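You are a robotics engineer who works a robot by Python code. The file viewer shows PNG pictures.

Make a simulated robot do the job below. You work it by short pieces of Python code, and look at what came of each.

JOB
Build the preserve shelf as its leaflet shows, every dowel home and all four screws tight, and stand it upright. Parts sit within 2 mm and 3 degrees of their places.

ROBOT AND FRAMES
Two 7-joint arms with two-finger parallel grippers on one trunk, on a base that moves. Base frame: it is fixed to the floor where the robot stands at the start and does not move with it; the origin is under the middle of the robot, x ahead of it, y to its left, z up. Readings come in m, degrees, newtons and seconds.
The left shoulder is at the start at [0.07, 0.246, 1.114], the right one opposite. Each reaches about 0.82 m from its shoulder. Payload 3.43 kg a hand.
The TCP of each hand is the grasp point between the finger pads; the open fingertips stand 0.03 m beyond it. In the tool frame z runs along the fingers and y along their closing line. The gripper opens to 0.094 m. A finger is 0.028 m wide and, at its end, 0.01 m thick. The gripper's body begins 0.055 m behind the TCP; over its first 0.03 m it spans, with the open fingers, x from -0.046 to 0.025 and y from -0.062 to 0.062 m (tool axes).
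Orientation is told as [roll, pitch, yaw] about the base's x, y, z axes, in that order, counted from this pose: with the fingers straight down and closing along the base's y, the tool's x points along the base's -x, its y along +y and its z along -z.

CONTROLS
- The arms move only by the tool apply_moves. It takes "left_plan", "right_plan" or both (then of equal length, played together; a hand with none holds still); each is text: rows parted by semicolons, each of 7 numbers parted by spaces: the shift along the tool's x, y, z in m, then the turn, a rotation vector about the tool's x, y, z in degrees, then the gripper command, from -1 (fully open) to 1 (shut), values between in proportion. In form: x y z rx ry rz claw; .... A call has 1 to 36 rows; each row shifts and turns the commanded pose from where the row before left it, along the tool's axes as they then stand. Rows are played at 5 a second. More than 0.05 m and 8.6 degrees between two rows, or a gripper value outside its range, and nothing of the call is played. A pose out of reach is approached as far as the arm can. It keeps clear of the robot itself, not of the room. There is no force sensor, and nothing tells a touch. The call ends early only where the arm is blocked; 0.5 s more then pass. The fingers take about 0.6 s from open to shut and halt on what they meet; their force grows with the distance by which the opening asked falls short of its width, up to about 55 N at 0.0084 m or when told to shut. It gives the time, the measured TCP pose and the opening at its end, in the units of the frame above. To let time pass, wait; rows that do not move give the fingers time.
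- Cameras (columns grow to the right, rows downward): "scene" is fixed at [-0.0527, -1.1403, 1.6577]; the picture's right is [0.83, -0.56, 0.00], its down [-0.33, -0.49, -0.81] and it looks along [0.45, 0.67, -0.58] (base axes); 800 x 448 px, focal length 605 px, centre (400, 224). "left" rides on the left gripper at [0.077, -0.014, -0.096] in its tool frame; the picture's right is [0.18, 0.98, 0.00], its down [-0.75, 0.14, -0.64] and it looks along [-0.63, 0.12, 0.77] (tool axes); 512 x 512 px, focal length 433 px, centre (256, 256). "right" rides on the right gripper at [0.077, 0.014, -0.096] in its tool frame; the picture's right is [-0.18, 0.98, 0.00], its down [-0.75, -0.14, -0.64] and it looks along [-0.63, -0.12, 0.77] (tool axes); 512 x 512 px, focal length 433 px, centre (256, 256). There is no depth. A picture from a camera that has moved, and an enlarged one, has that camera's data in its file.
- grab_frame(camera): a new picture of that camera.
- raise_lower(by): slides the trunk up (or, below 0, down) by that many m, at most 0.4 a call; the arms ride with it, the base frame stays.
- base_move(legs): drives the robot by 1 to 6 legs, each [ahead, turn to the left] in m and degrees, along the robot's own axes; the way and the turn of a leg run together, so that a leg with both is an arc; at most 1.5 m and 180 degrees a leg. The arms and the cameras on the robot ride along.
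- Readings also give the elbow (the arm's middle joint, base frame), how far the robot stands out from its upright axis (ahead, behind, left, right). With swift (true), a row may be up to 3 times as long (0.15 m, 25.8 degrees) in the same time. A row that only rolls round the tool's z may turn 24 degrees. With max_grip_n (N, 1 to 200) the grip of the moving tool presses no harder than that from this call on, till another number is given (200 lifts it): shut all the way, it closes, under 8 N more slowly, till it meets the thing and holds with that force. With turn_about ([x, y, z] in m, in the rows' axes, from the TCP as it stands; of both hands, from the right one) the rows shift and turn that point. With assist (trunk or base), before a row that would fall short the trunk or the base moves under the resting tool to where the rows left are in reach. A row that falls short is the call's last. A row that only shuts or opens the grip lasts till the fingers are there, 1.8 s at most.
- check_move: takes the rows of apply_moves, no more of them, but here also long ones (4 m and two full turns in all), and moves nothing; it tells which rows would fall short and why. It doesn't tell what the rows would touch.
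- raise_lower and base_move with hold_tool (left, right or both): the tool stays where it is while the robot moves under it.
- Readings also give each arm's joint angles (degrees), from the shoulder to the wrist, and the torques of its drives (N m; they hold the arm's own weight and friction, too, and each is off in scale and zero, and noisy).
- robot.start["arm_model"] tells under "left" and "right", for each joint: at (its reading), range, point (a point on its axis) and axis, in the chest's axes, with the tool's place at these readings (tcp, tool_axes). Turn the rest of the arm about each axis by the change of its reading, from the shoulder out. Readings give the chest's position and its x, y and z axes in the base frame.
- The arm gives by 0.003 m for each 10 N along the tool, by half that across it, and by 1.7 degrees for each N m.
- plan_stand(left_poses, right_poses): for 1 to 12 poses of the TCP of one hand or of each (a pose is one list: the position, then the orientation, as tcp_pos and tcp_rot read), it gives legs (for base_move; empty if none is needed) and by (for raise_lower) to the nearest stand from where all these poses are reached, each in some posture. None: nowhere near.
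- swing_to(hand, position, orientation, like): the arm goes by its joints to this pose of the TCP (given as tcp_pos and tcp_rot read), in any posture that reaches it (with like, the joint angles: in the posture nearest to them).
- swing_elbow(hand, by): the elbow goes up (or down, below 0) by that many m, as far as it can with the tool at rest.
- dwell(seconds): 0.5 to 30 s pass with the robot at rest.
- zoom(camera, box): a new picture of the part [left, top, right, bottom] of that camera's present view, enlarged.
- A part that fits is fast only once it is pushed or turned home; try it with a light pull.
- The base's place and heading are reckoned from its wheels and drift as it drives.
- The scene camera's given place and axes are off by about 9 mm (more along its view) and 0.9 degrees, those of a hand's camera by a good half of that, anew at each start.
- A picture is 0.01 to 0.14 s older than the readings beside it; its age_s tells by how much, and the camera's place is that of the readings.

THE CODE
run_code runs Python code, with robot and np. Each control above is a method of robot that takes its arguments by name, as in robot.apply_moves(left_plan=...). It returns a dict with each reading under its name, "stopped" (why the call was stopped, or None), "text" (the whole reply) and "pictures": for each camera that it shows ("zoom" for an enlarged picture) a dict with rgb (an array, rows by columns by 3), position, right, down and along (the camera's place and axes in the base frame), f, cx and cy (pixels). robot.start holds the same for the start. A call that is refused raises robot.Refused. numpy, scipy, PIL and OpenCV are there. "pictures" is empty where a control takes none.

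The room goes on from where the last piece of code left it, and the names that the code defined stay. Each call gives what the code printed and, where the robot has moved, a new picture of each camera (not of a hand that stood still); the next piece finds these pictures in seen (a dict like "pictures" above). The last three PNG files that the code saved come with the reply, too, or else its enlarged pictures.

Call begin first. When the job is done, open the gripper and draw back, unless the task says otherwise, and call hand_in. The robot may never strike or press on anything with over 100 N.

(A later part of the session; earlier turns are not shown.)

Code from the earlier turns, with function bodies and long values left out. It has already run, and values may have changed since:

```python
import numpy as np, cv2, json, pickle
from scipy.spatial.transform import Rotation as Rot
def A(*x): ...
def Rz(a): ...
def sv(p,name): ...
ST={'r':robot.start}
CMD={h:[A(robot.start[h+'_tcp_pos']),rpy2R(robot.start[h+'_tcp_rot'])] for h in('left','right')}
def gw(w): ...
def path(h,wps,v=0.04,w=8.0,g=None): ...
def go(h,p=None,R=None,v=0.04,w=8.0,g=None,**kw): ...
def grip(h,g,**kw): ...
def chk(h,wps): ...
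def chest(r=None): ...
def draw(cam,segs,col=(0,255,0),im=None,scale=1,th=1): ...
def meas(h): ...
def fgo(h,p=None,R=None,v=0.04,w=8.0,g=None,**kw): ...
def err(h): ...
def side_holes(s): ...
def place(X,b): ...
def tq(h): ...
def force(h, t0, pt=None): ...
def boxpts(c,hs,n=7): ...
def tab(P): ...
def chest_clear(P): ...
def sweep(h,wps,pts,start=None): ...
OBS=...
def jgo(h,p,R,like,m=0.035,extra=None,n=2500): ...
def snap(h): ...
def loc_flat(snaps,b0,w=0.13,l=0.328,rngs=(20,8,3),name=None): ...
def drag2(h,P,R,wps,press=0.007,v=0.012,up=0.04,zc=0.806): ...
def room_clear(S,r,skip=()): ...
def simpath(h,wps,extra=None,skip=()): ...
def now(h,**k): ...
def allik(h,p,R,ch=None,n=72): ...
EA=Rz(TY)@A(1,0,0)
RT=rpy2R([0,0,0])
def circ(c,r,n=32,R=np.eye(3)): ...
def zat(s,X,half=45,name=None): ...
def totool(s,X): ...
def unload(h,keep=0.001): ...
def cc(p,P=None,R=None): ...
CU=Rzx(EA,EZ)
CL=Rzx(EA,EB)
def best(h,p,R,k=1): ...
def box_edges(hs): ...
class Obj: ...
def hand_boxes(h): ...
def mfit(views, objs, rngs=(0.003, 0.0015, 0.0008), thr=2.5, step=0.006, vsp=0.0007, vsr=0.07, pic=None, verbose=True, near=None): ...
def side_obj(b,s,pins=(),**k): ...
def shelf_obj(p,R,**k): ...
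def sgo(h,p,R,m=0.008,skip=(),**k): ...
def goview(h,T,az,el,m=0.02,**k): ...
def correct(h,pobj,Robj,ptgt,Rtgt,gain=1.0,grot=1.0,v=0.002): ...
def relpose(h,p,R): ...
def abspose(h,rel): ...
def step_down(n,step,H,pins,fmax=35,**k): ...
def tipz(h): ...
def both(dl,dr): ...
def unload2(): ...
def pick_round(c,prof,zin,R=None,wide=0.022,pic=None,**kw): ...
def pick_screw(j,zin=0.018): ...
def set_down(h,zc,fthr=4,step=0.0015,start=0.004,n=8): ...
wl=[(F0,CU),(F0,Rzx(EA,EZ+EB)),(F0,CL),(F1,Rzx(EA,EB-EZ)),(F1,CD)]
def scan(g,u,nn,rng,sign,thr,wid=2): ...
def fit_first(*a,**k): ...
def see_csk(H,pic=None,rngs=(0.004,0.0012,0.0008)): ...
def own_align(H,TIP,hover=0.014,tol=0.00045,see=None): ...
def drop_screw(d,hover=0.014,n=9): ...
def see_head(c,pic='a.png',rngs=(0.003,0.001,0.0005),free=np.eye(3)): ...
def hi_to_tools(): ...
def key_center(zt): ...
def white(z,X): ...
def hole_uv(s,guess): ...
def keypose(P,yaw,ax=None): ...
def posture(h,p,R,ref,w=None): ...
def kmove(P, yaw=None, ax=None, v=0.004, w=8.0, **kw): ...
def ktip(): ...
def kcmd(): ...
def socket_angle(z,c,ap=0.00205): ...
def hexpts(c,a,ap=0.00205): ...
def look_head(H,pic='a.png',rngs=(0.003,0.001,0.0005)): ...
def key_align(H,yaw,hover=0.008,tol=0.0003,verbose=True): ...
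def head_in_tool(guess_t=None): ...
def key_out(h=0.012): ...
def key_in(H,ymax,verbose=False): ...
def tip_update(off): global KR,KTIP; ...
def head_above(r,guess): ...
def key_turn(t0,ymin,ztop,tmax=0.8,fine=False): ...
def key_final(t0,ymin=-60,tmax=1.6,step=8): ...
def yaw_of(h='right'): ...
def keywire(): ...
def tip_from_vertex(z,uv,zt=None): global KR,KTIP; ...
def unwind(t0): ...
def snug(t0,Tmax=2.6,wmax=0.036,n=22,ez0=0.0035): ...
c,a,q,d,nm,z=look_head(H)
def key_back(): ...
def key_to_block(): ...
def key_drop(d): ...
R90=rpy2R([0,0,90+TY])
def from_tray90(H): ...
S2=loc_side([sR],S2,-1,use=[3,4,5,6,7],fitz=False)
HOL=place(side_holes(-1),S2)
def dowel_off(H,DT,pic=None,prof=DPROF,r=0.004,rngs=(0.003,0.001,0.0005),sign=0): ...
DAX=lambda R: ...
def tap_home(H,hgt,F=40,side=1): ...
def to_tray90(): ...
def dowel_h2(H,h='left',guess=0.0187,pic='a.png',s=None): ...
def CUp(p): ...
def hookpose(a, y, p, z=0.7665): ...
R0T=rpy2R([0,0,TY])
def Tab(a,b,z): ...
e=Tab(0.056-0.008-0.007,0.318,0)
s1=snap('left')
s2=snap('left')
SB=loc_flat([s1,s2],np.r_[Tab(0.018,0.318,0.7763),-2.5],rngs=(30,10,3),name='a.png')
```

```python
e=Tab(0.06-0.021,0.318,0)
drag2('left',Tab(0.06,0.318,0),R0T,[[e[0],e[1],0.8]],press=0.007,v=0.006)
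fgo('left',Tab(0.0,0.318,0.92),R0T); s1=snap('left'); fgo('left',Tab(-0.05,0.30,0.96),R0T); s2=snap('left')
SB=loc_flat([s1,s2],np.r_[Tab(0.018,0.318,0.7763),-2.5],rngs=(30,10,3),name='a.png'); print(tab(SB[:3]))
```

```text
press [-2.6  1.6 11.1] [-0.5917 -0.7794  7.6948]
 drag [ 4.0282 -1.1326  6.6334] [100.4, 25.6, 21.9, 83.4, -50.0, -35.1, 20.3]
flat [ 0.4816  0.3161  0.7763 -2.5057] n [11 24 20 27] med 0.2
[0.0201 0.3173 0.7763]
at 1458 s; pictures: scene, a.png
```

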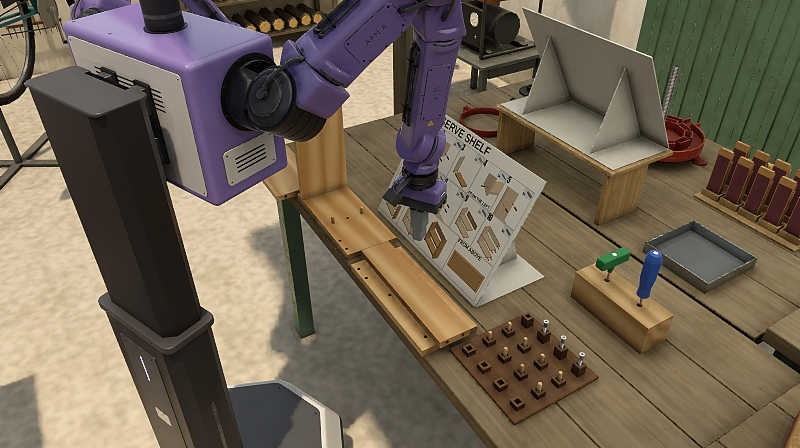

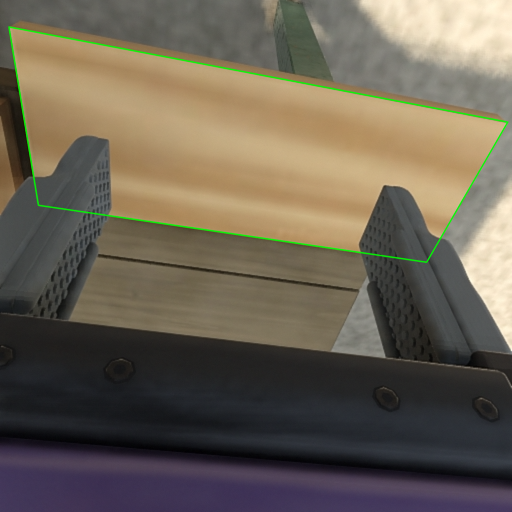

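```python
sgo('left',A(0.33,0.52,0.98),RT)
jgo('left',A(0.28,0.5,0.85),CL,[29,75,80,88,101,-85,110],m=0.08)
E=A(SB[0],SB[1],0.7685)-EA*0.065
grip('left',gw(0.05)); sgo('left',E-EA*0.09+[0,0.05,0.02],CL); sgo('left',E-EA*0.045,CL,v=0.015,skip=('table',)); print(ST['r']['left_joint angles'],err('left'),now('left'))
s=snap('left'); 
O=mfit([[s]],[Obj(A(SB[0],SB[1],0.7683),Rz(SB[3]),[(A(0,0,0),A(.065,.164,.008))],sp=0.002,sr=0.5)],pic='a.png'); print(O[0][0],totool(s,O[0][0]))
```

```text
goal [ 25.  76.  78.  67.  97. -97. 134.] 0.0001 {'leaflet': 0.448, 'table': 0.163, 'tray': 0.892, 'tools': 1.03, 'post': 0.634, 'riser': 0.789, 'bench': 1.214, 's1': 0.646, 'shA': 0.367, 'chest': 0.228, 'col': 0.273, 'other': 0.589}
plan clear 0.138 want 0.08 tcp box [0.28 0.49 0.85] [0.34 0.52 0.98]
posture differs [ 58.  89.  62.  79.  47. -60.  84.] [96.7, 88.9, 23.4, 79.4, 47.4, -60.7, 84.5]
left q [28.1, 75.4, 73.6, 66.5, 99.5, -98.7, 134.0]
[27.9, 57.3, 71.9, 75.9, 106.7, -89.3, 103.8] (array([-2.1552, -0.1075, -0.5035]), array([-0.0107, -0.0557,  0.0499])) {'leaflet': 0.274, 'table': 0.057, 'tray': 0.802, 'tools': 0.921, 'post': 0.545, 'riser': 0.648, 'bench': 1.191, 's1': 0.464, 'shA': 0.196, 'chest': 0.207, 'col': 0.262, 'other': 0.575}
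 fit: [(0, 0, 0, 86, 84)]
  obj 0 d [-3.02  0.12 -0.66 -0.01 -0.62  0.09] sd [1.17 2.   0.67 0.08 0.08 0.48]
[0.4786 0.3162 0.7676] [-0.0001 -0.0003  0.1084]
at 1474 s; pictures: scene, left, a.png
```

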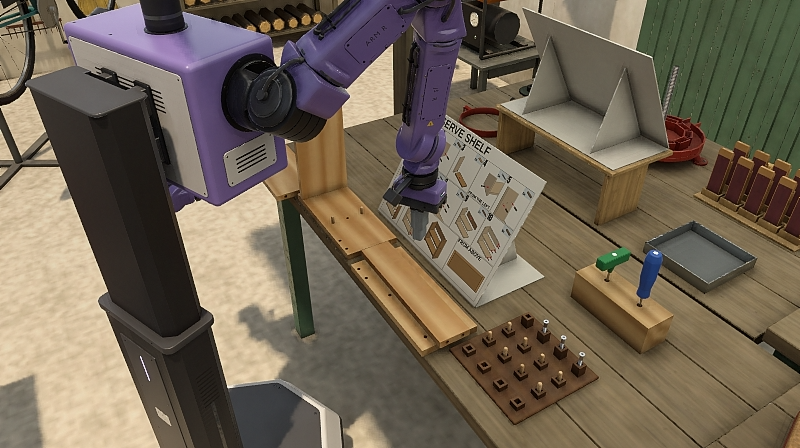

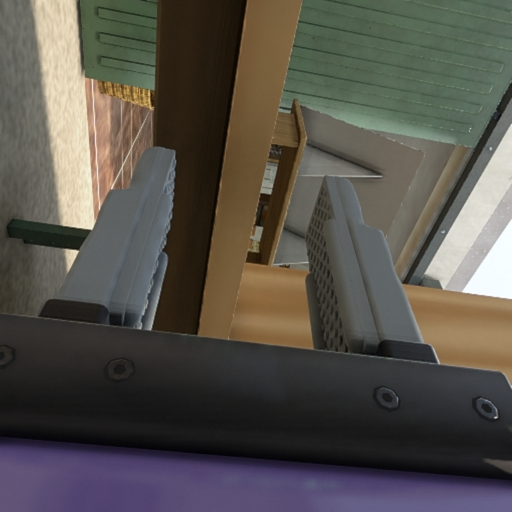

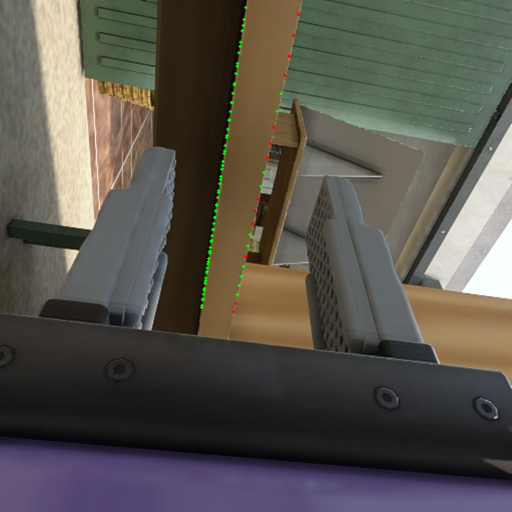

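```python
tgt=E+EA*0.0115; fgo('left',tgt-err('left')[0]*1e-3*A(0.7,0,0.5),CL,v=0.006); print(tab(meas('left')[0]),tab(tgt))
grip('left',1,max_grip_n=200); go('left'); print(ST['r']['left_width'])
fgo('left',CMD['left'][0]+[0,0,0.02],None,v=0.004); print(err('left'))
SHP=boxpts([0,0,0.0535],[0.164,0.008,0.065],5)
P1=A(tgt[0]+0.03,0.33,0.955)
fgo('left',P1,CL,v=0.015)
for R in (wl[1][1],CU): sweep('left',[(P1,R)],SHP); fgo('left',P1,R,w=5)
print(ST['r']['left_joint angles'],ST['r']['left_width'])
```

```text
[-0.0329  0.3172  0.7684] [-0.0334  0.3173  0.7685]
0.0202
(array([-1.1666, -0.6466, -1.5433]), array([-0.0365,  0.3704,  0.0929]))
leaflet 0.174 chest 0.242 zmin 0.833
leaflet 0.224 chest 0.262 zmin 0.791
[56.9, 81.5, 68.0, 112.8, 103.8, -59.1, -5.6] 0.0202
at 1486 s; pictures: scene, left
```

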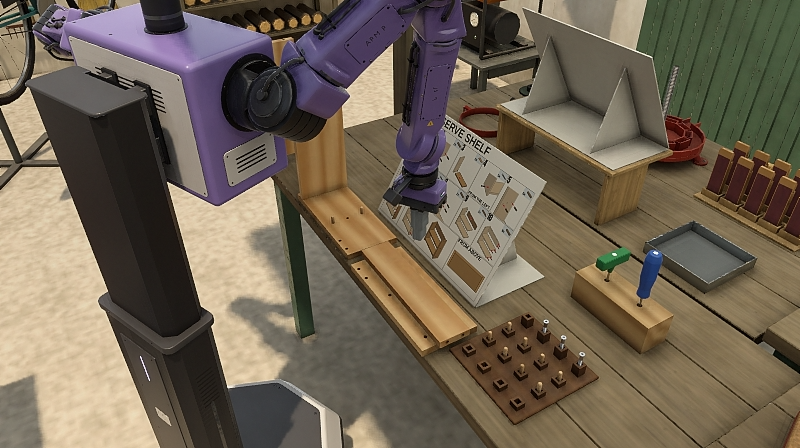

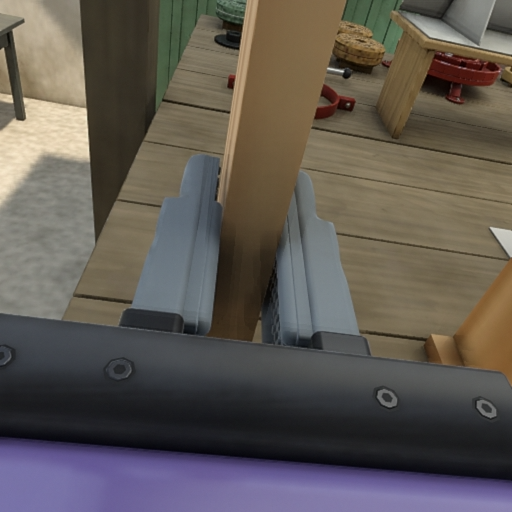

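```python
P2=Tab(0.08-0.0535,0.31,0.955); fgo('left',P2,CU,v=0.012)
set_down('left',0.7605+0.164,start=0.005,n=10); unload('left',0.0); pz=meas('left')[0]; print(pz,pz[2]-0.7605)
grip('left',gw(0.027)); go('left')
fgo('left',CMD['left'][0]+EA*0.0345,None,v=0.005); fgo('left',CMD['left'][0]+[0,0,(0.7605+0.11)-meas('left')[0][2]],None,v=0.008); print(err('left'))
grip('left',1); go('left'); pg=meas('left')[0]; ZB=pg[2]-0.7605; print(ST['r']['left_width'],ZB,(pg-pz)@EA)
fgo('left',CMD['left'][0]+[0,0,0.05],None,v=0.006); print(err('left'),ST['r']['left_joint angles'])
```

```text
down: cmd -4.0 [-1.2 -0.4  4.8] [-0.9  0.8  2.8]
[0.4872 0.3093 0.9236] 0.16309245994074328
(array([0.1652, 0.2161, 0.765 ]), array([ 0.1253, -0.159 , -0.0492]))
0.0199 0.10955974082545228 0.035807157895250075
(array([-0.3248,  0.677 ,  0.2315]), array([ 0.0299,  0.0716, -0.115 ])) [54.3, 66.8, 72.2, 101.8, 110.9, -59.0, -9.9]
at 1503 s; pictures: scene, left
```

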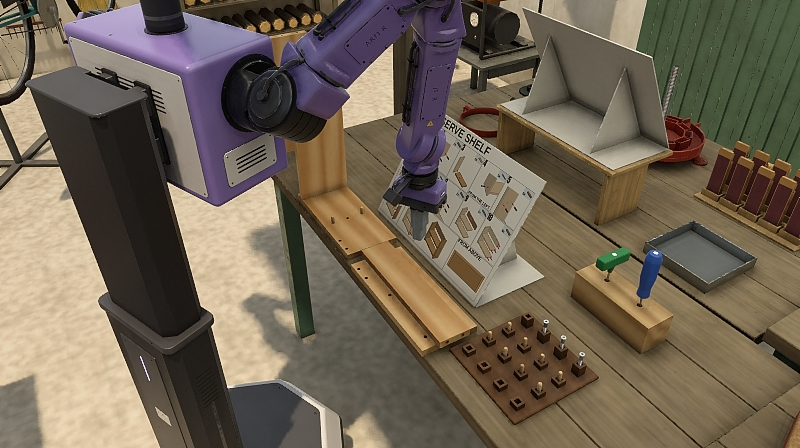

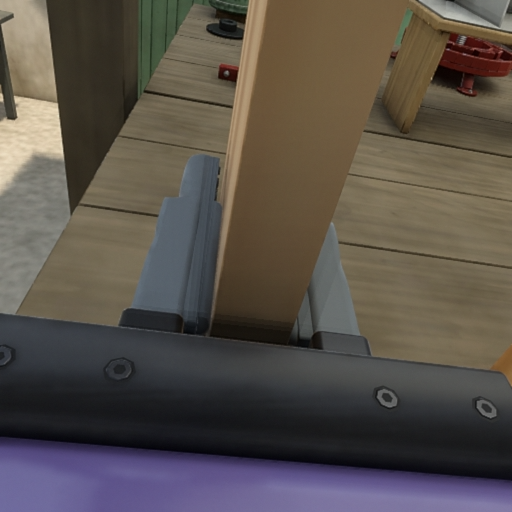

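```python
SHP=boxpts([0.164-ZB,0,0.0177],[0.164,0.008,0.065],7)
OBS['shA']=(A(tab(HOL[1])[0]-0.065,tab(HOL[1])[1]-0.008,0.76),A(tab(HOL[1])[0]+0.065,tab(HOL[1])[1]+0.008,1.105)); print(OBS['shA'],tab(HOL[4]))
def cloud_clear(h,wps,pts,skip=('table',)):
    seq=path(h,wps,0.01,3); W=np.array([pts@R.T+p for p,R,g in seq]); D=room_clear(W,0,skip)
    out={k:round(float(v.min()),3) for k,v in D.items() if v.min()<0.15}; out['chest']=round(min(chest_clear(w) for w in W),3); out['zmin']=round(W[...,2].min(),3); return out
def SP(a,b,yaw,z=0.925): R=Rz(yaw)@CU; return Tab(a,b,z)-R[:,2]*0.0177,R
bH=tab(HOL[4])[1]; aH=tab(HOL[4])[0]
wp=[SP(0.02,0.29,-25),SP(-0.06,0.22,-50),SP(-0.07,0.10,-50),SP(-0.07,0.02,-45),SP(-0.06,bH,-25),SP(-0.02,bH,-10),SP(aH,bH,0)]
print(cloud_clear('left',wp,SHP)); print(simpath('left',wp)); print(chk('left',wp))
for p,R in wp: best('left',p,R)
```

```text
(array([0.0088, 0.1003, 0.76  ]), array([0.1388, 0.1163, 1.105 ])) [ 0.0729 -0.0317  0.7766]
{'leaflet': 0.044, 's1': 0.106, 'shA': 0.026, 'chest': np.float64(0.074), 'zmin': np.float64(0.81)}
{'leaflet': 0.139, 'table': 0.092, 'tray': 0.415, 'tools': 0.532, 'post': 0.404, 'riser': 0.49, 'bench': 0.841, 's1': 0.118, 'shA': 0.05, 'chest': 0.034, 'col': 0.121, 'other': 0.177}
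every row is in reach
    s- w- [ 32.  75.  98.  98.  57. -54.  29.] 46
    s- w+ [  96.   18.  -14.   98. -114.  128.  136.] 36
    s+ w- [159. 133.  -6.  98. -11. -48.  72.] 11
    s+ w+ [ 159.  133.   -6.   98.  144.   48. -133.] 11
    s- w- [ 34.  79.  93. 101.  35. -69.  48.] 43
    s- w+ [  97.   26.  -12.  101. -142.  122.  132.] 22
    s+ w- [153. 127.  -6. 101.  -9. -73.  82.] 17
    s+ w+ [ 153.  127.   -6.  101.  130.   73. -139.] 17
    s- w- [ 80.  64.  32. 116.  65. -62.  11.] 25
    s- w+ [  90.   52.   17.  116. -138.   74.  146.] 25
    s+ w- [150. 125. -20. 116. -13. -51.  65.] 20
    s+ w+ [ 150.  125.  -20.  116.  140.   51. -141.] 20
    s- w- [ -1.  64. 116. 122.  30. -32.  11.] 22
    s- w+ [  90.    0.    1.  122. -115.  125.  105.] 22
    s+ w- [152. 128. -34. 122. -14. -32.  47.] 18
    s+ w+ [ 149.  132.  -29.  122.  140.   34. -143.] 15
    s- w- [  69.   23.   29.  124.  146. -107.  -23.] 17
    s- w+ [  79.   -3.   16.  124. -103.  140.   82.] 17
    s+ w- [159. 134. -57. 124.  63. -28. -42.] 11
    s+ w+ [ 159.  134.  -57.  124. -132.   28.  124.] 11
    s- w- [ 45.  33.  56. 119. 138. -95. -42.] 23
    s- w+ [ 73.   2.  28. 119. -96. 141.  75.] 23
    s+ w- [163. 144. -62. 119.  88. -42. -63.] 3
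    s+ w+ [ 163.  144.  -62.  119. -114.   42.   96.] 3
    s- w- [ 15.  27.  97. 108. 123. -69. -63.] 30
    s- w+ [ 25.  27.  87. 108. -92.  78.  78.] 30
at 1503 s; pictures: scene
```

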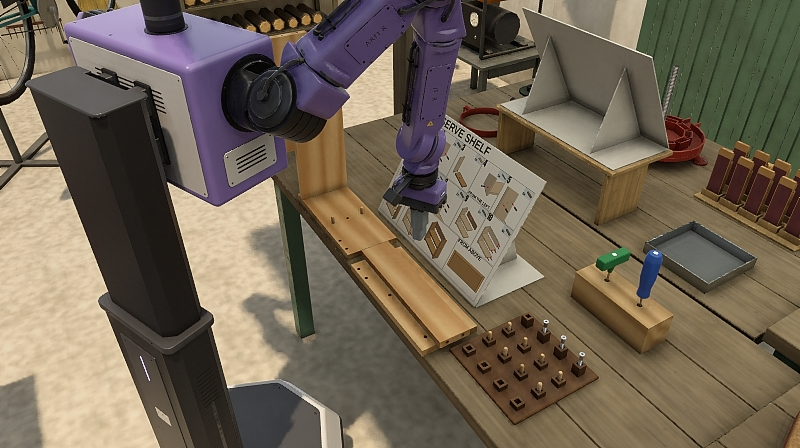

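```python
for p,R in wp:
    sgo('left',p,R,v=0.015,w=4); print(ST['r']['left_joint angles'],err('left')[0].round(1),min(now('left').values()))
```

```text
[62.6, 74.0, 62.2, 98.4, 70.3, -60.9, 24.8] [ 0.2 -0.1  1.3] 0.104
[63.2, 77.2, 59.4, 100.4, 43.7, -71.6, 43.1] [-0.2  1.1  0.5] 0.108
[58.2, 72.5, 58.0, 115.6, 49.0, -54.2, 18.5] [-1.2  1.9  1.4] 0.052
[46.7, 64.3, 63.7, 122.0, 67.3, -45.6, -10.1] [-1.   0.7  0.9] 0.078
[23.0, 52.0, 77.7, 123.8, 100.3, -56.6, -47.7] [-0.9  1.3  1. ] 0.035
[15.5, 41.6, 85.9, 119.4, 113.7, -68.2, -56.1] [-1.3  1.5  1. ] 0.046
[17.2, 27.3, 95.2, 107.9, 124.9, -70.1, -62.1] [-0.9  1.7  1.2] 0.057
at 1516 s; pictures: scene, left
```

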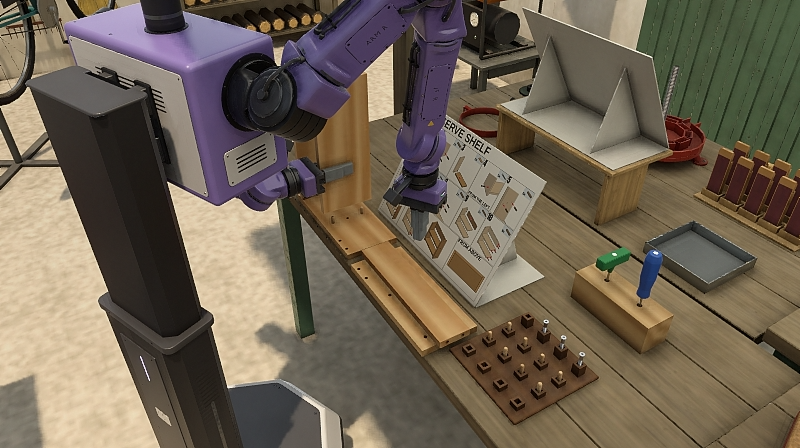

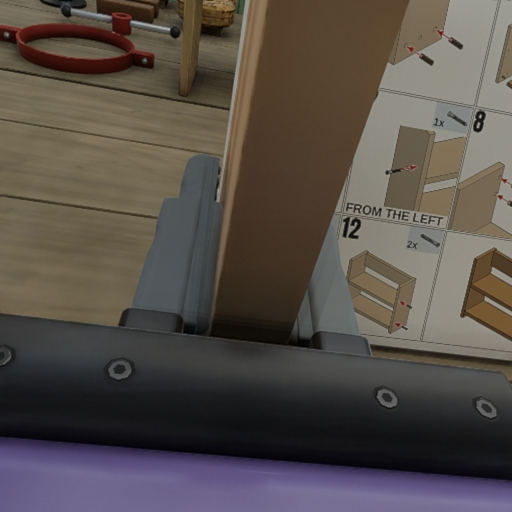

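```python
OBS['shB']=(A(aH-0.067,bH-0.01,0.76),A(aH+0.067,bH+0.01,1.15))
H=HOL[4]; PINS=(3,5)
def shA_obj(**k): return shelf_obj(HOL[1],Rz(S2[3]),**k)
def shelfB_hand():
    p,R=meas('left'); return p+R@A(-ZB,0,0.0177),np.c_[R[:,2],-R[:,1],R[:,0]]
goview('right',H+[0,0,0.02],-95,28); v1=[snap('right')]; v1.append(zat(v1[0],H+[0,0,0.02],110))
goview('right',H+[0,0,0.02],-145,22); v2=[snap('right')]; v2.append(zat(v2[0],H+[-0.015,0,0.02],110))
vl=[snap('left')]
p,R=shelfB_hand()
so=side_obj(S2,-1,PINS,sp=A(0.001,0.001,0.0001),sr=A(0.01,0.01,0.3)); so.holes=[h_ for h_ in so.holes if h_[0][1]<0.1]
O=mfit([vl,v1,v2],[so,shelf_obj(p,R,sp=0.002,sr=0.5),hand_boxes('left'),shA_obj(use=False)],pic='a.png')
print(O[0][0],Rot.from_matrix(O[0][1]).as_rotvec(degrees=True)); print((O[1][0]-H)*1000,Rot.from_matrix(O[1][1]).as_rotvec(degrees=True))
```

```text
view (-97, 26, 0.24) tcp [ 0.53  -0.134  0.853] clear 0.04
view (-134, 23, 0.25) tcp [ 0.474 -0.132  0.868] clear 0.031
 fit: [(1, 0, 0, 67, 89), (1, 0, 1, 18, 66), (1, 1, 0, 41, 97), (1, 1, 1, 18, 72), (2, 0, 0, 104, 73), (2, 0, 1, 32, 87), (2, 1, 0, 71, 97), (2, 1, 1, 39, 92)]
  obj 0 d [-2.15  0.82 -0.02  0.   -0.    0.02] sd [0.44 0.44 0.1  0.01 0.01 0.06]
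  obj 1 d [-0.86 -1.   -0.03  0.12  0.23  0.12] sd [0.45 0.54 0.17 0.24 0.13 0.21]
[ 0.5181 -0.016   0.7766] [ 0.0011 -0.0009 -2.7875]
[-1.7852  0.5761 40.1077] [ 0.0955  0.3811 -2.6832]
at 1520 s; pictures: scene, right, a.png
```

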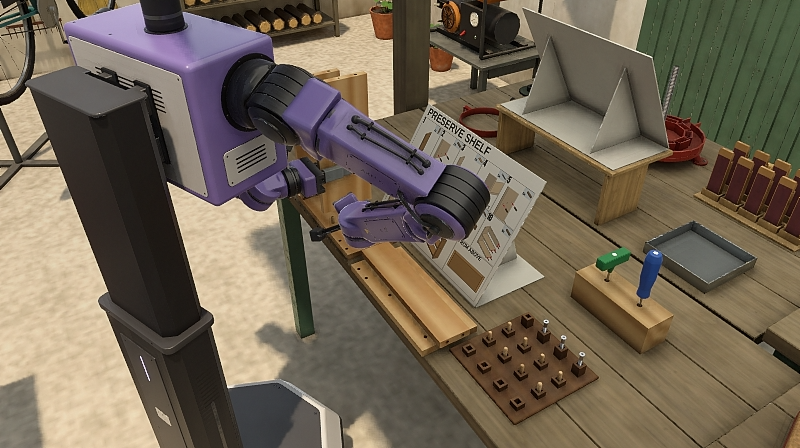

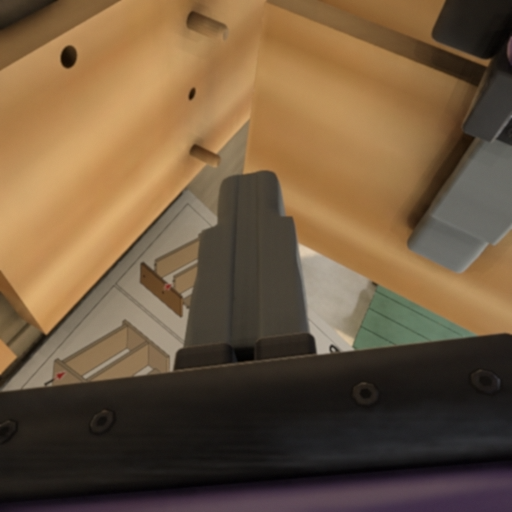

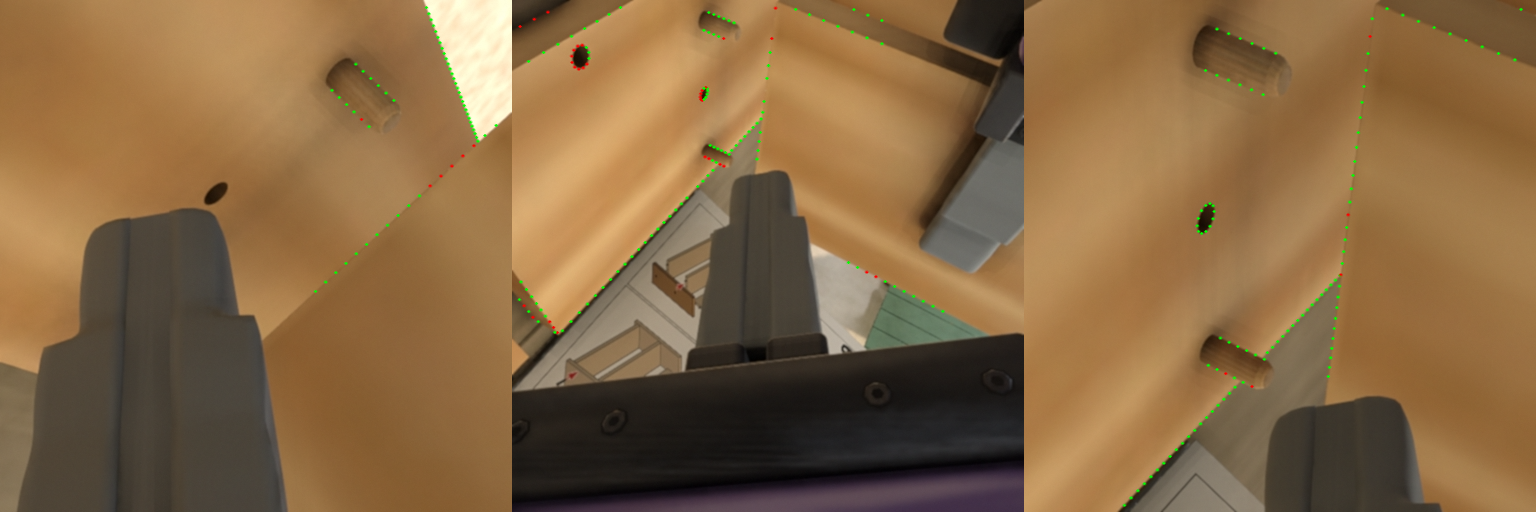

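```python
S2=A(*O[0][0][:2],0.7766,Rot.from_matrix(O[0][1]).as_rotvec(degrees=True)[2]); HOL=place(side_holes(-1),S2); H=HOL[4]
REL=relpose('left',*O[1]); print(REL[0]*1000)
def see_shelf(H,pins,pic='a.png',others=(),half=100,rngs=(0.002,0.001,0.0006)):
    v=[snap('right')]; v.append(zat(v[0],H+[-0.015,0,0.015],half)); p,R=abspose('left',REL)
    so=side_obj(S2,-1,pins); so.holes=[h_ for h_ in so.holes if h_[0][1]<0.1]
    O=mfit([v],[so,shelf_obj(p,R,sp=0.0008,sr=0.15),hand_boxes('left'),shA_obj(use=False),*others],pic=pic,rngs=rngs,verbose=False)
    d=Rz(-S2[3])@(O[1][0]-H)*1000; a=Rot.from_matrix(O[1][1]@Rz(-S2[3])).as_rotvec(degrees=True); print(' shelf off',d.round(2),a.round(2)); return O[1],d,a
grip('right',gw(0.06)); print(now('right'))
correct('left',*O[1],H+[0,0,0.0235],Rz(S2[3]),v=0.003)
for k in range(4):
    o,d,a=see_shelf(H,PINS)
    if np.hypot(*d[:2])<0.45 and abs(a[2])<0.3: break
    correct('left',*o,H+[0,0,0.0225],Rz(S2[3]),gain=0.6,grot=0.6)
```

```text
[-109.5953    1.0439   16.8859]
{'leaflet': 0.113, 'table': 0.035, 'tray': 0.192, 'tools': 0.331, 'post': 0.661, 'riser': 0.508, 'bench': 0.351, 's1': 0.031, 'shA': 0.178, 'shB': 0.036, 'chest': 0.153, 'col': 0.203, 'other': 0.003}
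 shelf off [ 0.51  0.41 23.03] [ 0.05 -0.16  0.1 ]
 shelf off [ 0.46  0.41 23.02] [ 0.04 -0.15  0.07]
 shelf off [-0.11  0.37 22.56] [ 0.1  -0.16  0.15]
at 1524 s; pictures: scene, right, left, a.png
```

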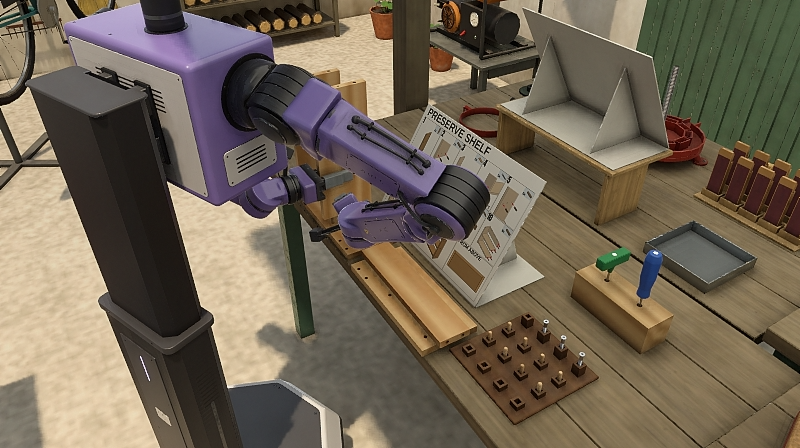

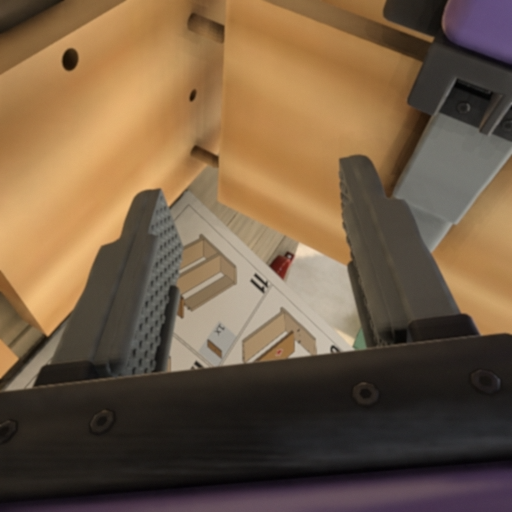

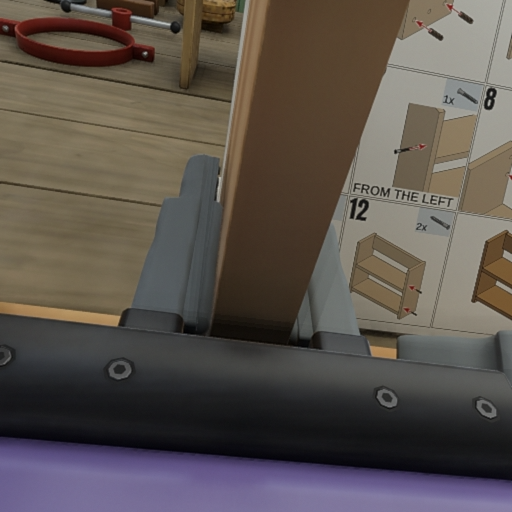

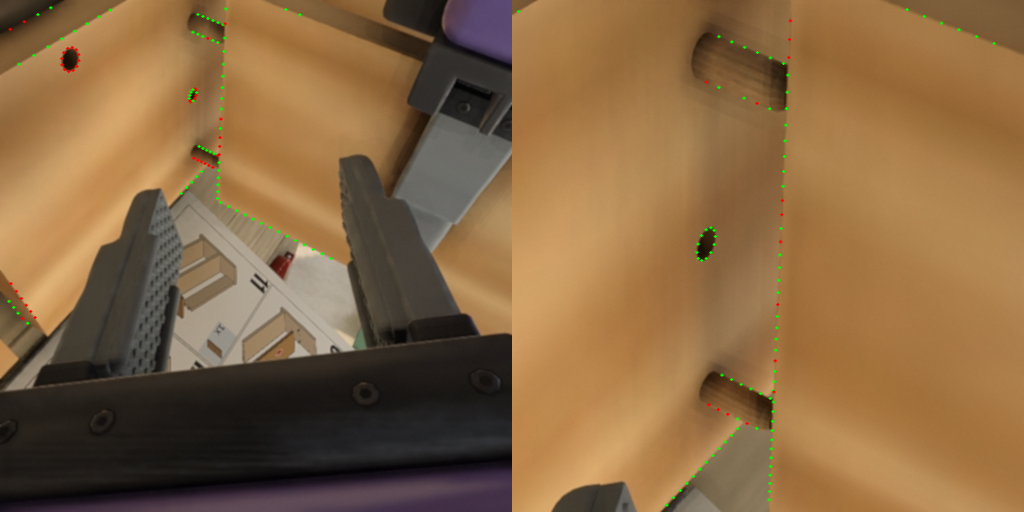

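```python
sgo('right',CMD['right'][0]+[0.0,-0.025,0.0],None,v=0.008); print(now('right'))
o,d,a=see_shelf(H,PINS)
zc0=CMD['left'][0][2]-d[2]*1e-3; t0=tq('left')
d=step_down(4,0.003,H,PINS,fmax=20)
```

```text
{'leaflet': 0.111, 'table': 0.034, 'tray': 0.181, 'tools': 0.332, 'post': 0.679, 'riser': 0.507, 'bench': 0.347, 's1': 0.019, 'shA': 0.203, 'shB': 0.061, 'chest': 0.17, 'col': 0.206, 'other': 0.016}
 shelf off [-0.97 -0.29 22.38] [ 0.14 -0.13  0.08]
cmd gap 19.4 [-1.1  1.4  0.4] [-1.   1.8  1.5] [ 0.09  0.41 -0.22] shelf off [-0.34 -0.14 19.2 ] [ 0.12 -0.13  0.13]
cmd gap 16.4 [-0.7  1.   0.6] [-2.3  1.4  3. ] [ 0.    0.12 -0.12] shelf off [-0.1  -0.16 16.75] [ 0.11 -0.08  0.18]
cmd gap 13.4 [-0.4  1.7  2.8] [-0.   1.6  8.7] [ 0.   -0.36 -0.29] shelf off [ 0.59  0.55 15.21] [ 0.24 -0.36  0.2 ]
cmd gap 10.4 [-0.8  0.8  4.5] [-0.3 -0.1 13. ] [0.14 0.02 0.62] shelf off [ 0.05 -0.   14.73] [ 0.24 -0.22  0.19]
at 1529 s; pictures: scene, right, left, a.png
```

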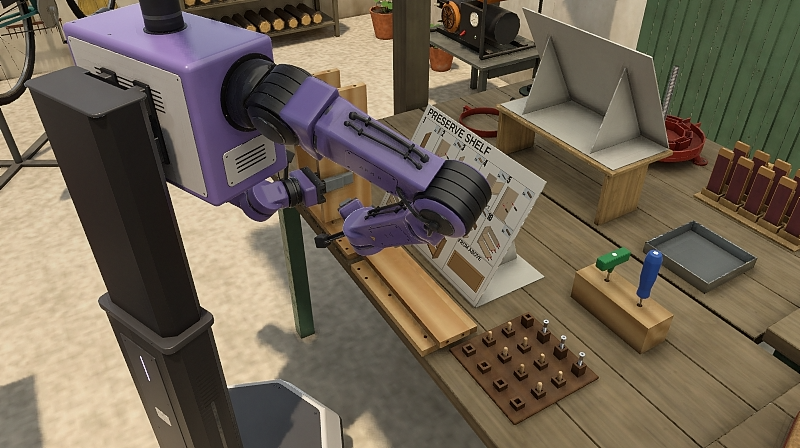

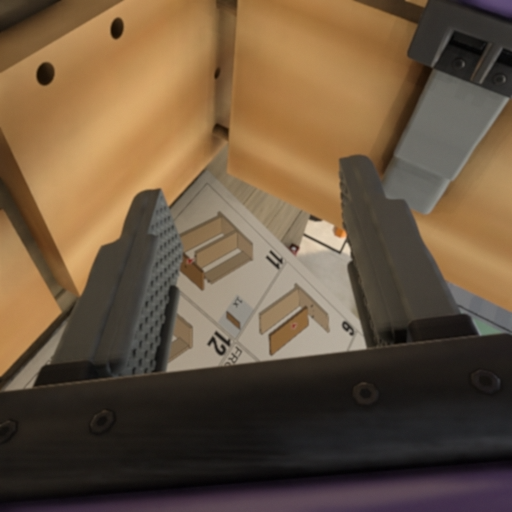

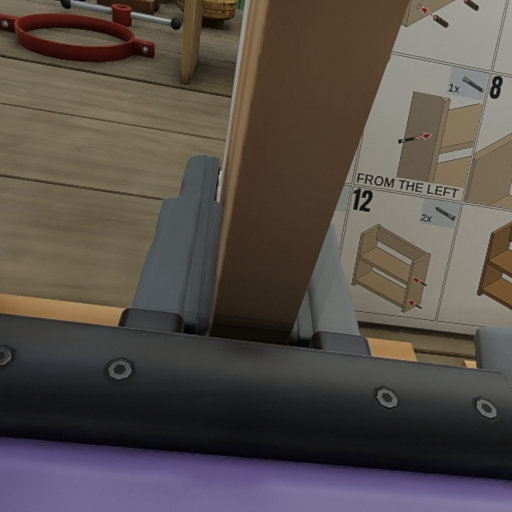

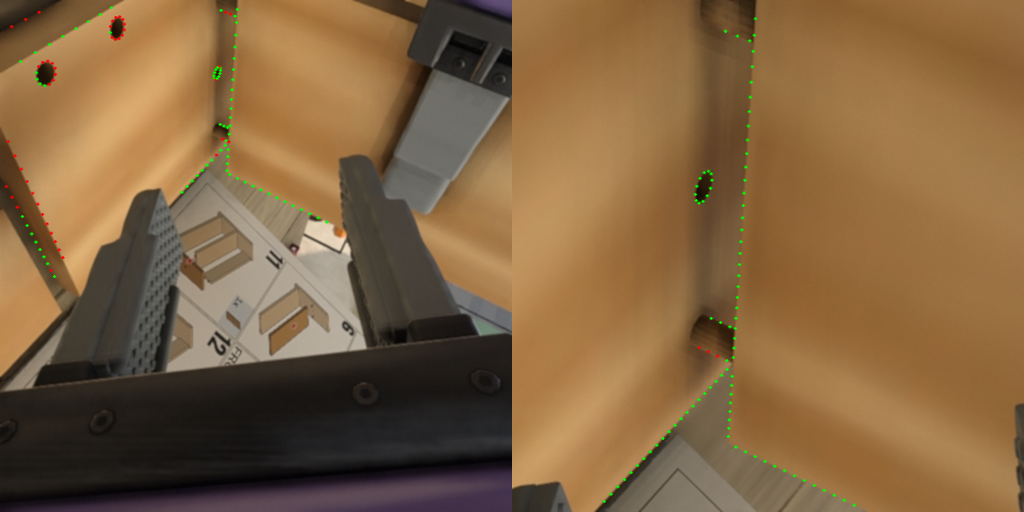

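```python
tL=t0
d=step_down(4,0.0035,H,PINS,fmax=28)
sgo('right',CMD['right'][0]+[0.0,-0.05,0.05],None,v=0.015); print(ST['r']['right_joint angles'])
wps=[(A(0.52,-0.28,1.0),R90),(A(0.58,-0.25,1.17),R90),(A(H[0],H[1],1.19),R90)]
print(simpath('right',wps)); 
sgo('right',*wps[0]); print(ST['r']['right_joint angles'],ST['r']['right_elbow'])
print(simpath('right',wps[1:]),chk('right',wps[1:]))
```

```text
cmd gap 6.9 [-0.3  0.6  8. ] [-0.1  2.  17.4] [ 0.02 -0.2  -0.41] shelf off [ 0.11 -0.   13.71] [ 0.23 -0.27  0.22]
cmd gap 3.4 [0.2 0.4 9.4] [-2.3  4.  26.1] [ 0.07  0.21 -0.57] shelf off [ 0.42  0.33 12.16] [ 0.22 -0.31  0.14]
cmd gap -0.1 [ 0.3  0.5 12.4] [-2.   4.4 31.2] [ 0.02  0.08 -0.4 ] shelf off [ 0.23  0.13 11.08] [ 0.15 -0.19  0.29]
[30.0, 92.4, 84.4, 136.0, -102.9, 23.5, 19.1]
{'leaflet': 0.096, 'table': 0.092, 'tray': 0.177, 'tools': 0.233, 'post': 0.719, 'riser': 0.372, 'bench': 0.363, 's1': 0.075, 'shA': 0.26, 'shB': 0.118, 'chest': 0.16, 'col': 0.217, 'other': 0.074}
Traceback (most recent call last):
  File "code200", line 6, in <module>
    sgo('right',*wps[0]); print(ST['r']['right_joint angles'],ST['r']['right_elbow'])
    ~~~^^^^^^^^^^^^^^^^^
RuntimeError: right hand would fall short: row 1 (row 1: joint 3, 5 at its end (1 is at the shoulder); short by 0.077 m and 67.0 degrees; another posture of the arm reaches the last pose; with assist the robot looks for a place from which the rows are in reach)
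at 1534 s; pictures: scene, right, left, a.png
```

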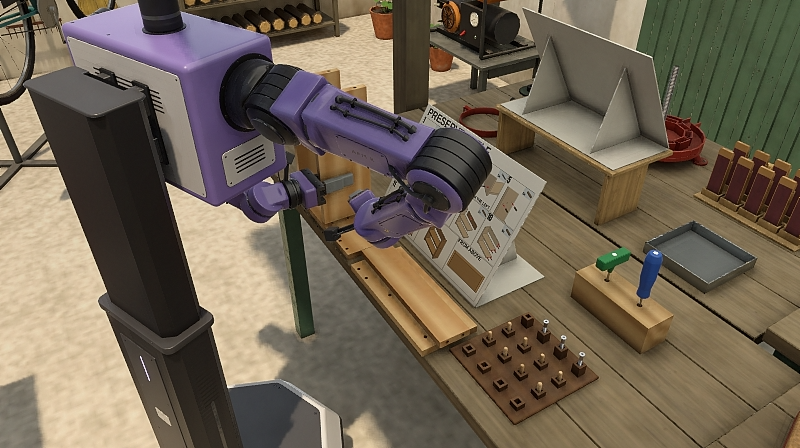

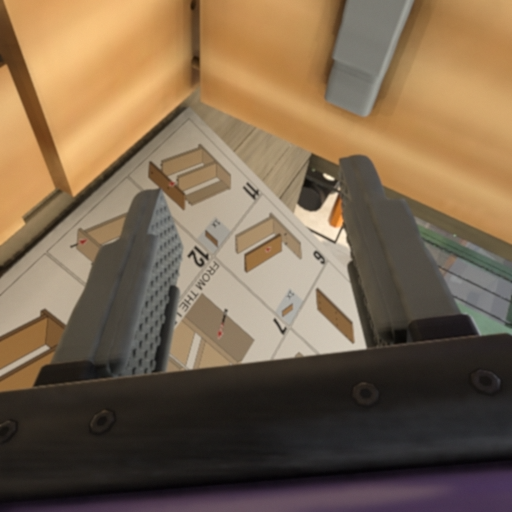

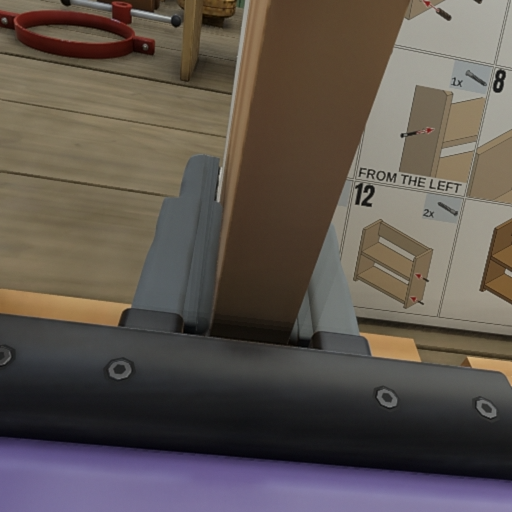

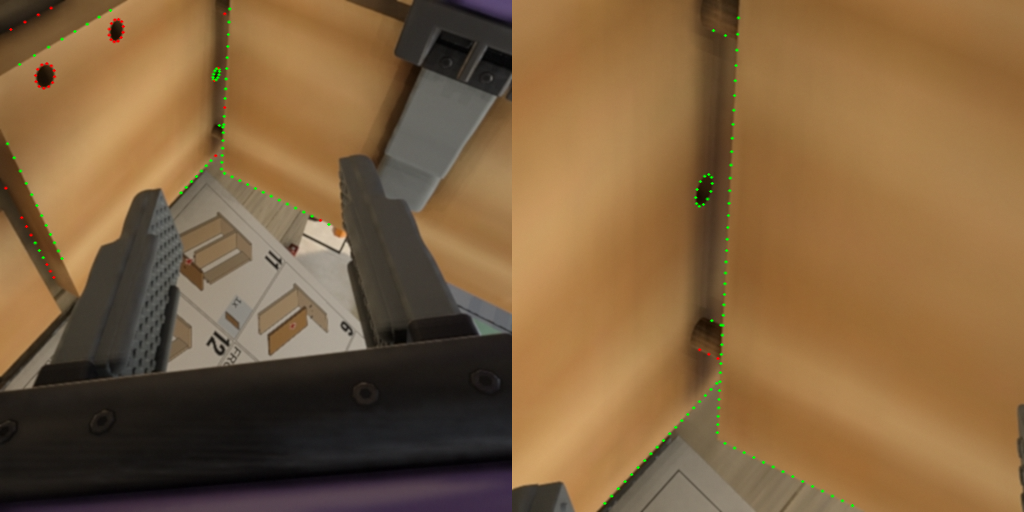

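```python
grip('right',gw(0.04))
def toppost(p,R,q7=None):
    Q=allik('right',p,R,n=144); Q=Q[(Q[:,5]<0)&(Q[:,1]<90)&(Q[:,2]>0)&(Q[:,0]>100)]; return Q[np.abs(Q[:,0]-145).argmin()]
pt=A(0.58,-0.17,1.19); q1=toppost(pt,R90); print(q1.round())
jgo('right',pt,R90,q1,m=0.04,n=4000)
sgo('right',A(H[0],H[1],1.19),R90); print(ST['r']['right_joint angles'],now('right'))
s=snap('right'); z=zat(s,H+[0,0,0.339],130); sv(draw(cc(z),[circ(H+[0,0,0.339]+Rz(S2[3])@A(x,0,0),0.004) for x in(-.04,0,.04)]),'a.png')
```

```text
[ 145.   52.   52.  120.  -28. -100.   19.]
goal [ 145.   52.   52.  120.  -28. -100.   19.] 0.0001 {'leaflet': 0.191, 'table': 0.377, 'tray': 0.473, 'tools': 0.436, 'post': 0.6, 'riser': 0.364, 'bench': 0.549, 's1': 0.36, 'shA': 0.254, 'shB': 0.105, 'chest': 0.201, 'col': 0.234, 'other': 0.231}
plan clear 0.068 want 0.04 tcp box [ 0.47 -0.21  0.91] [ 0.58 -0.17  1.19]
posture differs [111.  89.  59. 134. -48. -67.  18.] [67.2, 88.8, 102.9, 133.9, -48.9, -67.0, 17.8]
right q [142.5, 53.7, 54.5, 120.5, -29.0, -101.7, 20.3]
Traceback (most recent call last):
  File "code201", line 6, in <module>
    sgo('right',A(H[0],H[1],1.19),R90); print(ST['r']['right_joint angles'],now('right'))
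    ~~~^^^^^^^^^^^^^^^^^^^^^^^^^^^^^^^
RuntimeError: too close {'shB': 0.005}
at 1548 s; pictures: scene, right, left
```

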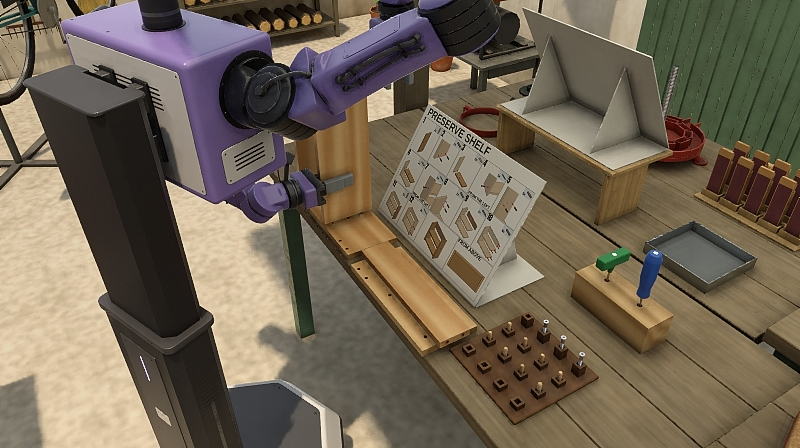

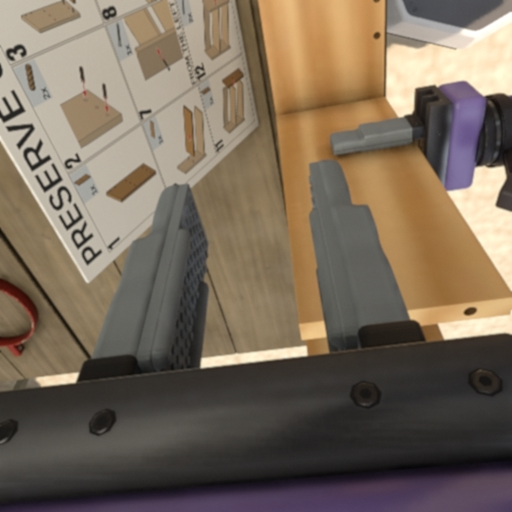

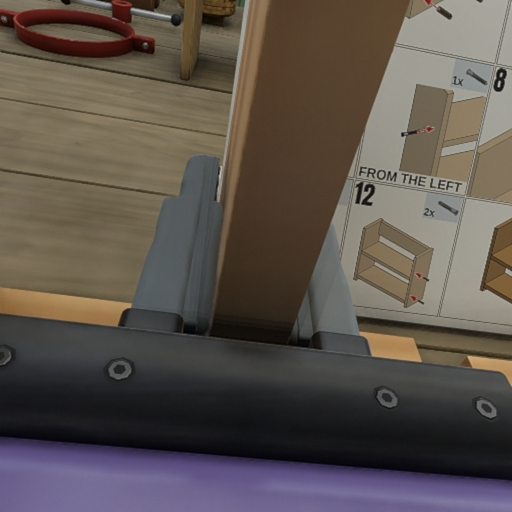

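```python
OBS['shB']=(A(aH-0.067,bH-0.01,0.76),A(aH+0.067,bH+0.01,1.118))
sgo('right',A(H[0],H[1],1.18),R90); print(ST['r']['right_joint angles'],now('right'))
s=snap('right'); TOP=H+[0,0,0.339]; z=zat(s,TOP,150); sv(draw(cc(z),[circ(TOP+Rz(S2[3])@A(x,0,0),0.004) for x in(-.04,0,.04)]),'a.png')
```

```text
[136.7, 26.6, 62.0, 113.2, -27.0, -87.0, 28.6] {'leaflet': 0.245, 'table': 0.368, 'tray': 0.508, 'tools': 0.521, 'post': 0.53, 'riser': 0.432, 'bench': 0.646, 's1': 0.376, 'shA': 0.126, 'shB': 0.028, 'chest': 0.152, 'col': 0.19, 'other': 0.152}
at 1550 s; pictures: scene, right, left, a.png
```

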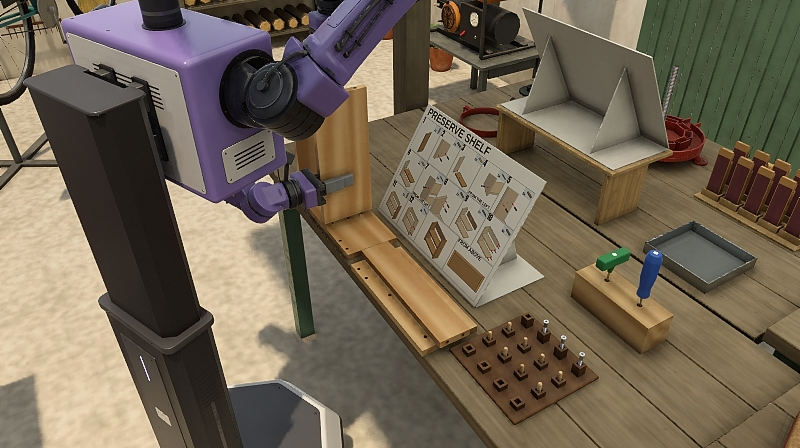

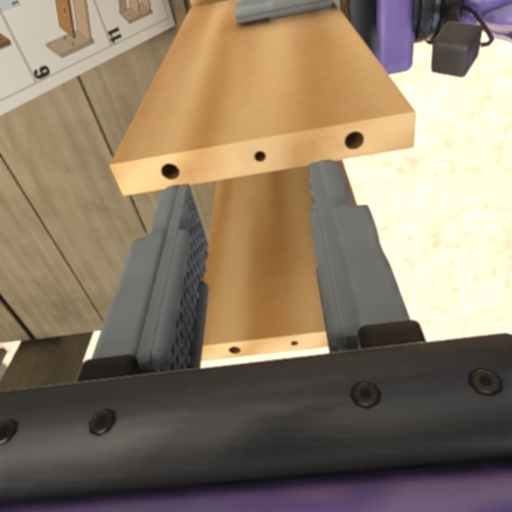

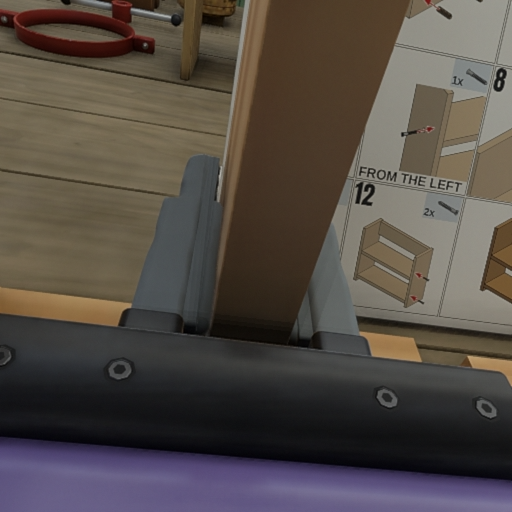

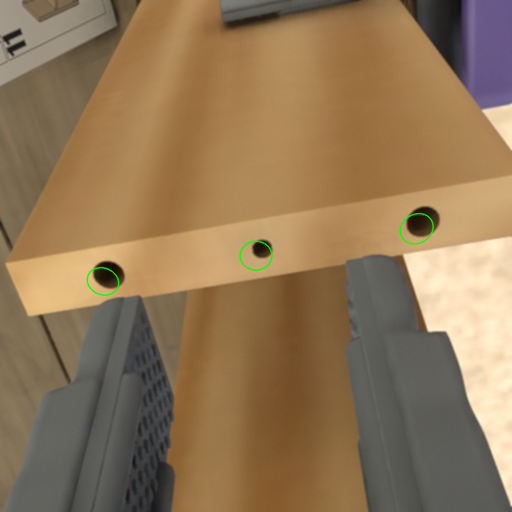

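```python
fgo('right',TOP+[-0.001,-0.0015,0.0295+0.004],R90,v=0.006); fgo('right',TOP+[-0.001,-0.0015,0.0295+0.002],R90,v=0.002)
tR=tq('right'); c0=chest(); zl0=meas('left')[0][2]; print(force('left',tL)[0],err('left')[0])
def press_both(FL=35,Fsum=80,gap0=0.6,n=14,ztop=0.7766+0.328):
    fl,fr=force('left',tL)[0][2],0
    for k in range(n):
        dl=np.clip((FL-fl)/2600+0.001,0,0.003); dr=np.clip((Fsum-fl-fr)/2400,0.001,0.005)
        fl,fr=both(dl,dr); gap=(tipz('right')-ztop)*1000
        if fl+fr>Fsum-2: break
press_both(Fsum=72)
```

```text
[ 0.5  3.2 26.2] [-0.7277  0.4276 11.0406]
L [ 1.4  0.4 30.2] 13.8 R [-0.2  0.9  0.1] 1.3 sum 30 gap 9.3 left moved -0.3 chest [-0.7  0.2 -0.1] [ 0.01 -0.04  0.  ]
L [ 2.5  0.2 35.1] 15.2 R [0.2 4.3 4.7] 4.7 sum 40 gap 7.7 left moved -1.7 chest [-0.2  0.   0.2] [ 0.01 -0.08  0.  ]
L [-0.7  6.2 36. ] 15.0 R [ 0.8  1.5 13.4] 7.5 sum 49 gap 5.5 left moved -2.9 chest [-2.3  0.6 -0.2] [ 0.01 -0.12  0.  ]
L [ 0.3  6.1 33.2] 14.4 R [ 0.2 -1.3 22.9] 12.2 sum 56 gap 5.2 left moved -4.1 chest [-2.5  0.4 -0.2] [ 0.02 -0.13  0.  ]
L [ 2.4  3.6 31.1] 14.3 R [-0.3 -0.6 28.4] 16.0 sum 60 gap 4.0 left moved -5.8 chest [-3.  -0.1 -0.7] [ 0.03 -0.16  0.  ]
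L [ 1.4  6.9 35.1] 15.3 R [ 0.6 -1.  35.8] 18.3 sum 71 gap 1.3 left moved -7.4 chest [-3.3  0.3 -1.2] [ 0.04 -0.19  0.  ]
at 1558 s; pictures: scene, right, left
```

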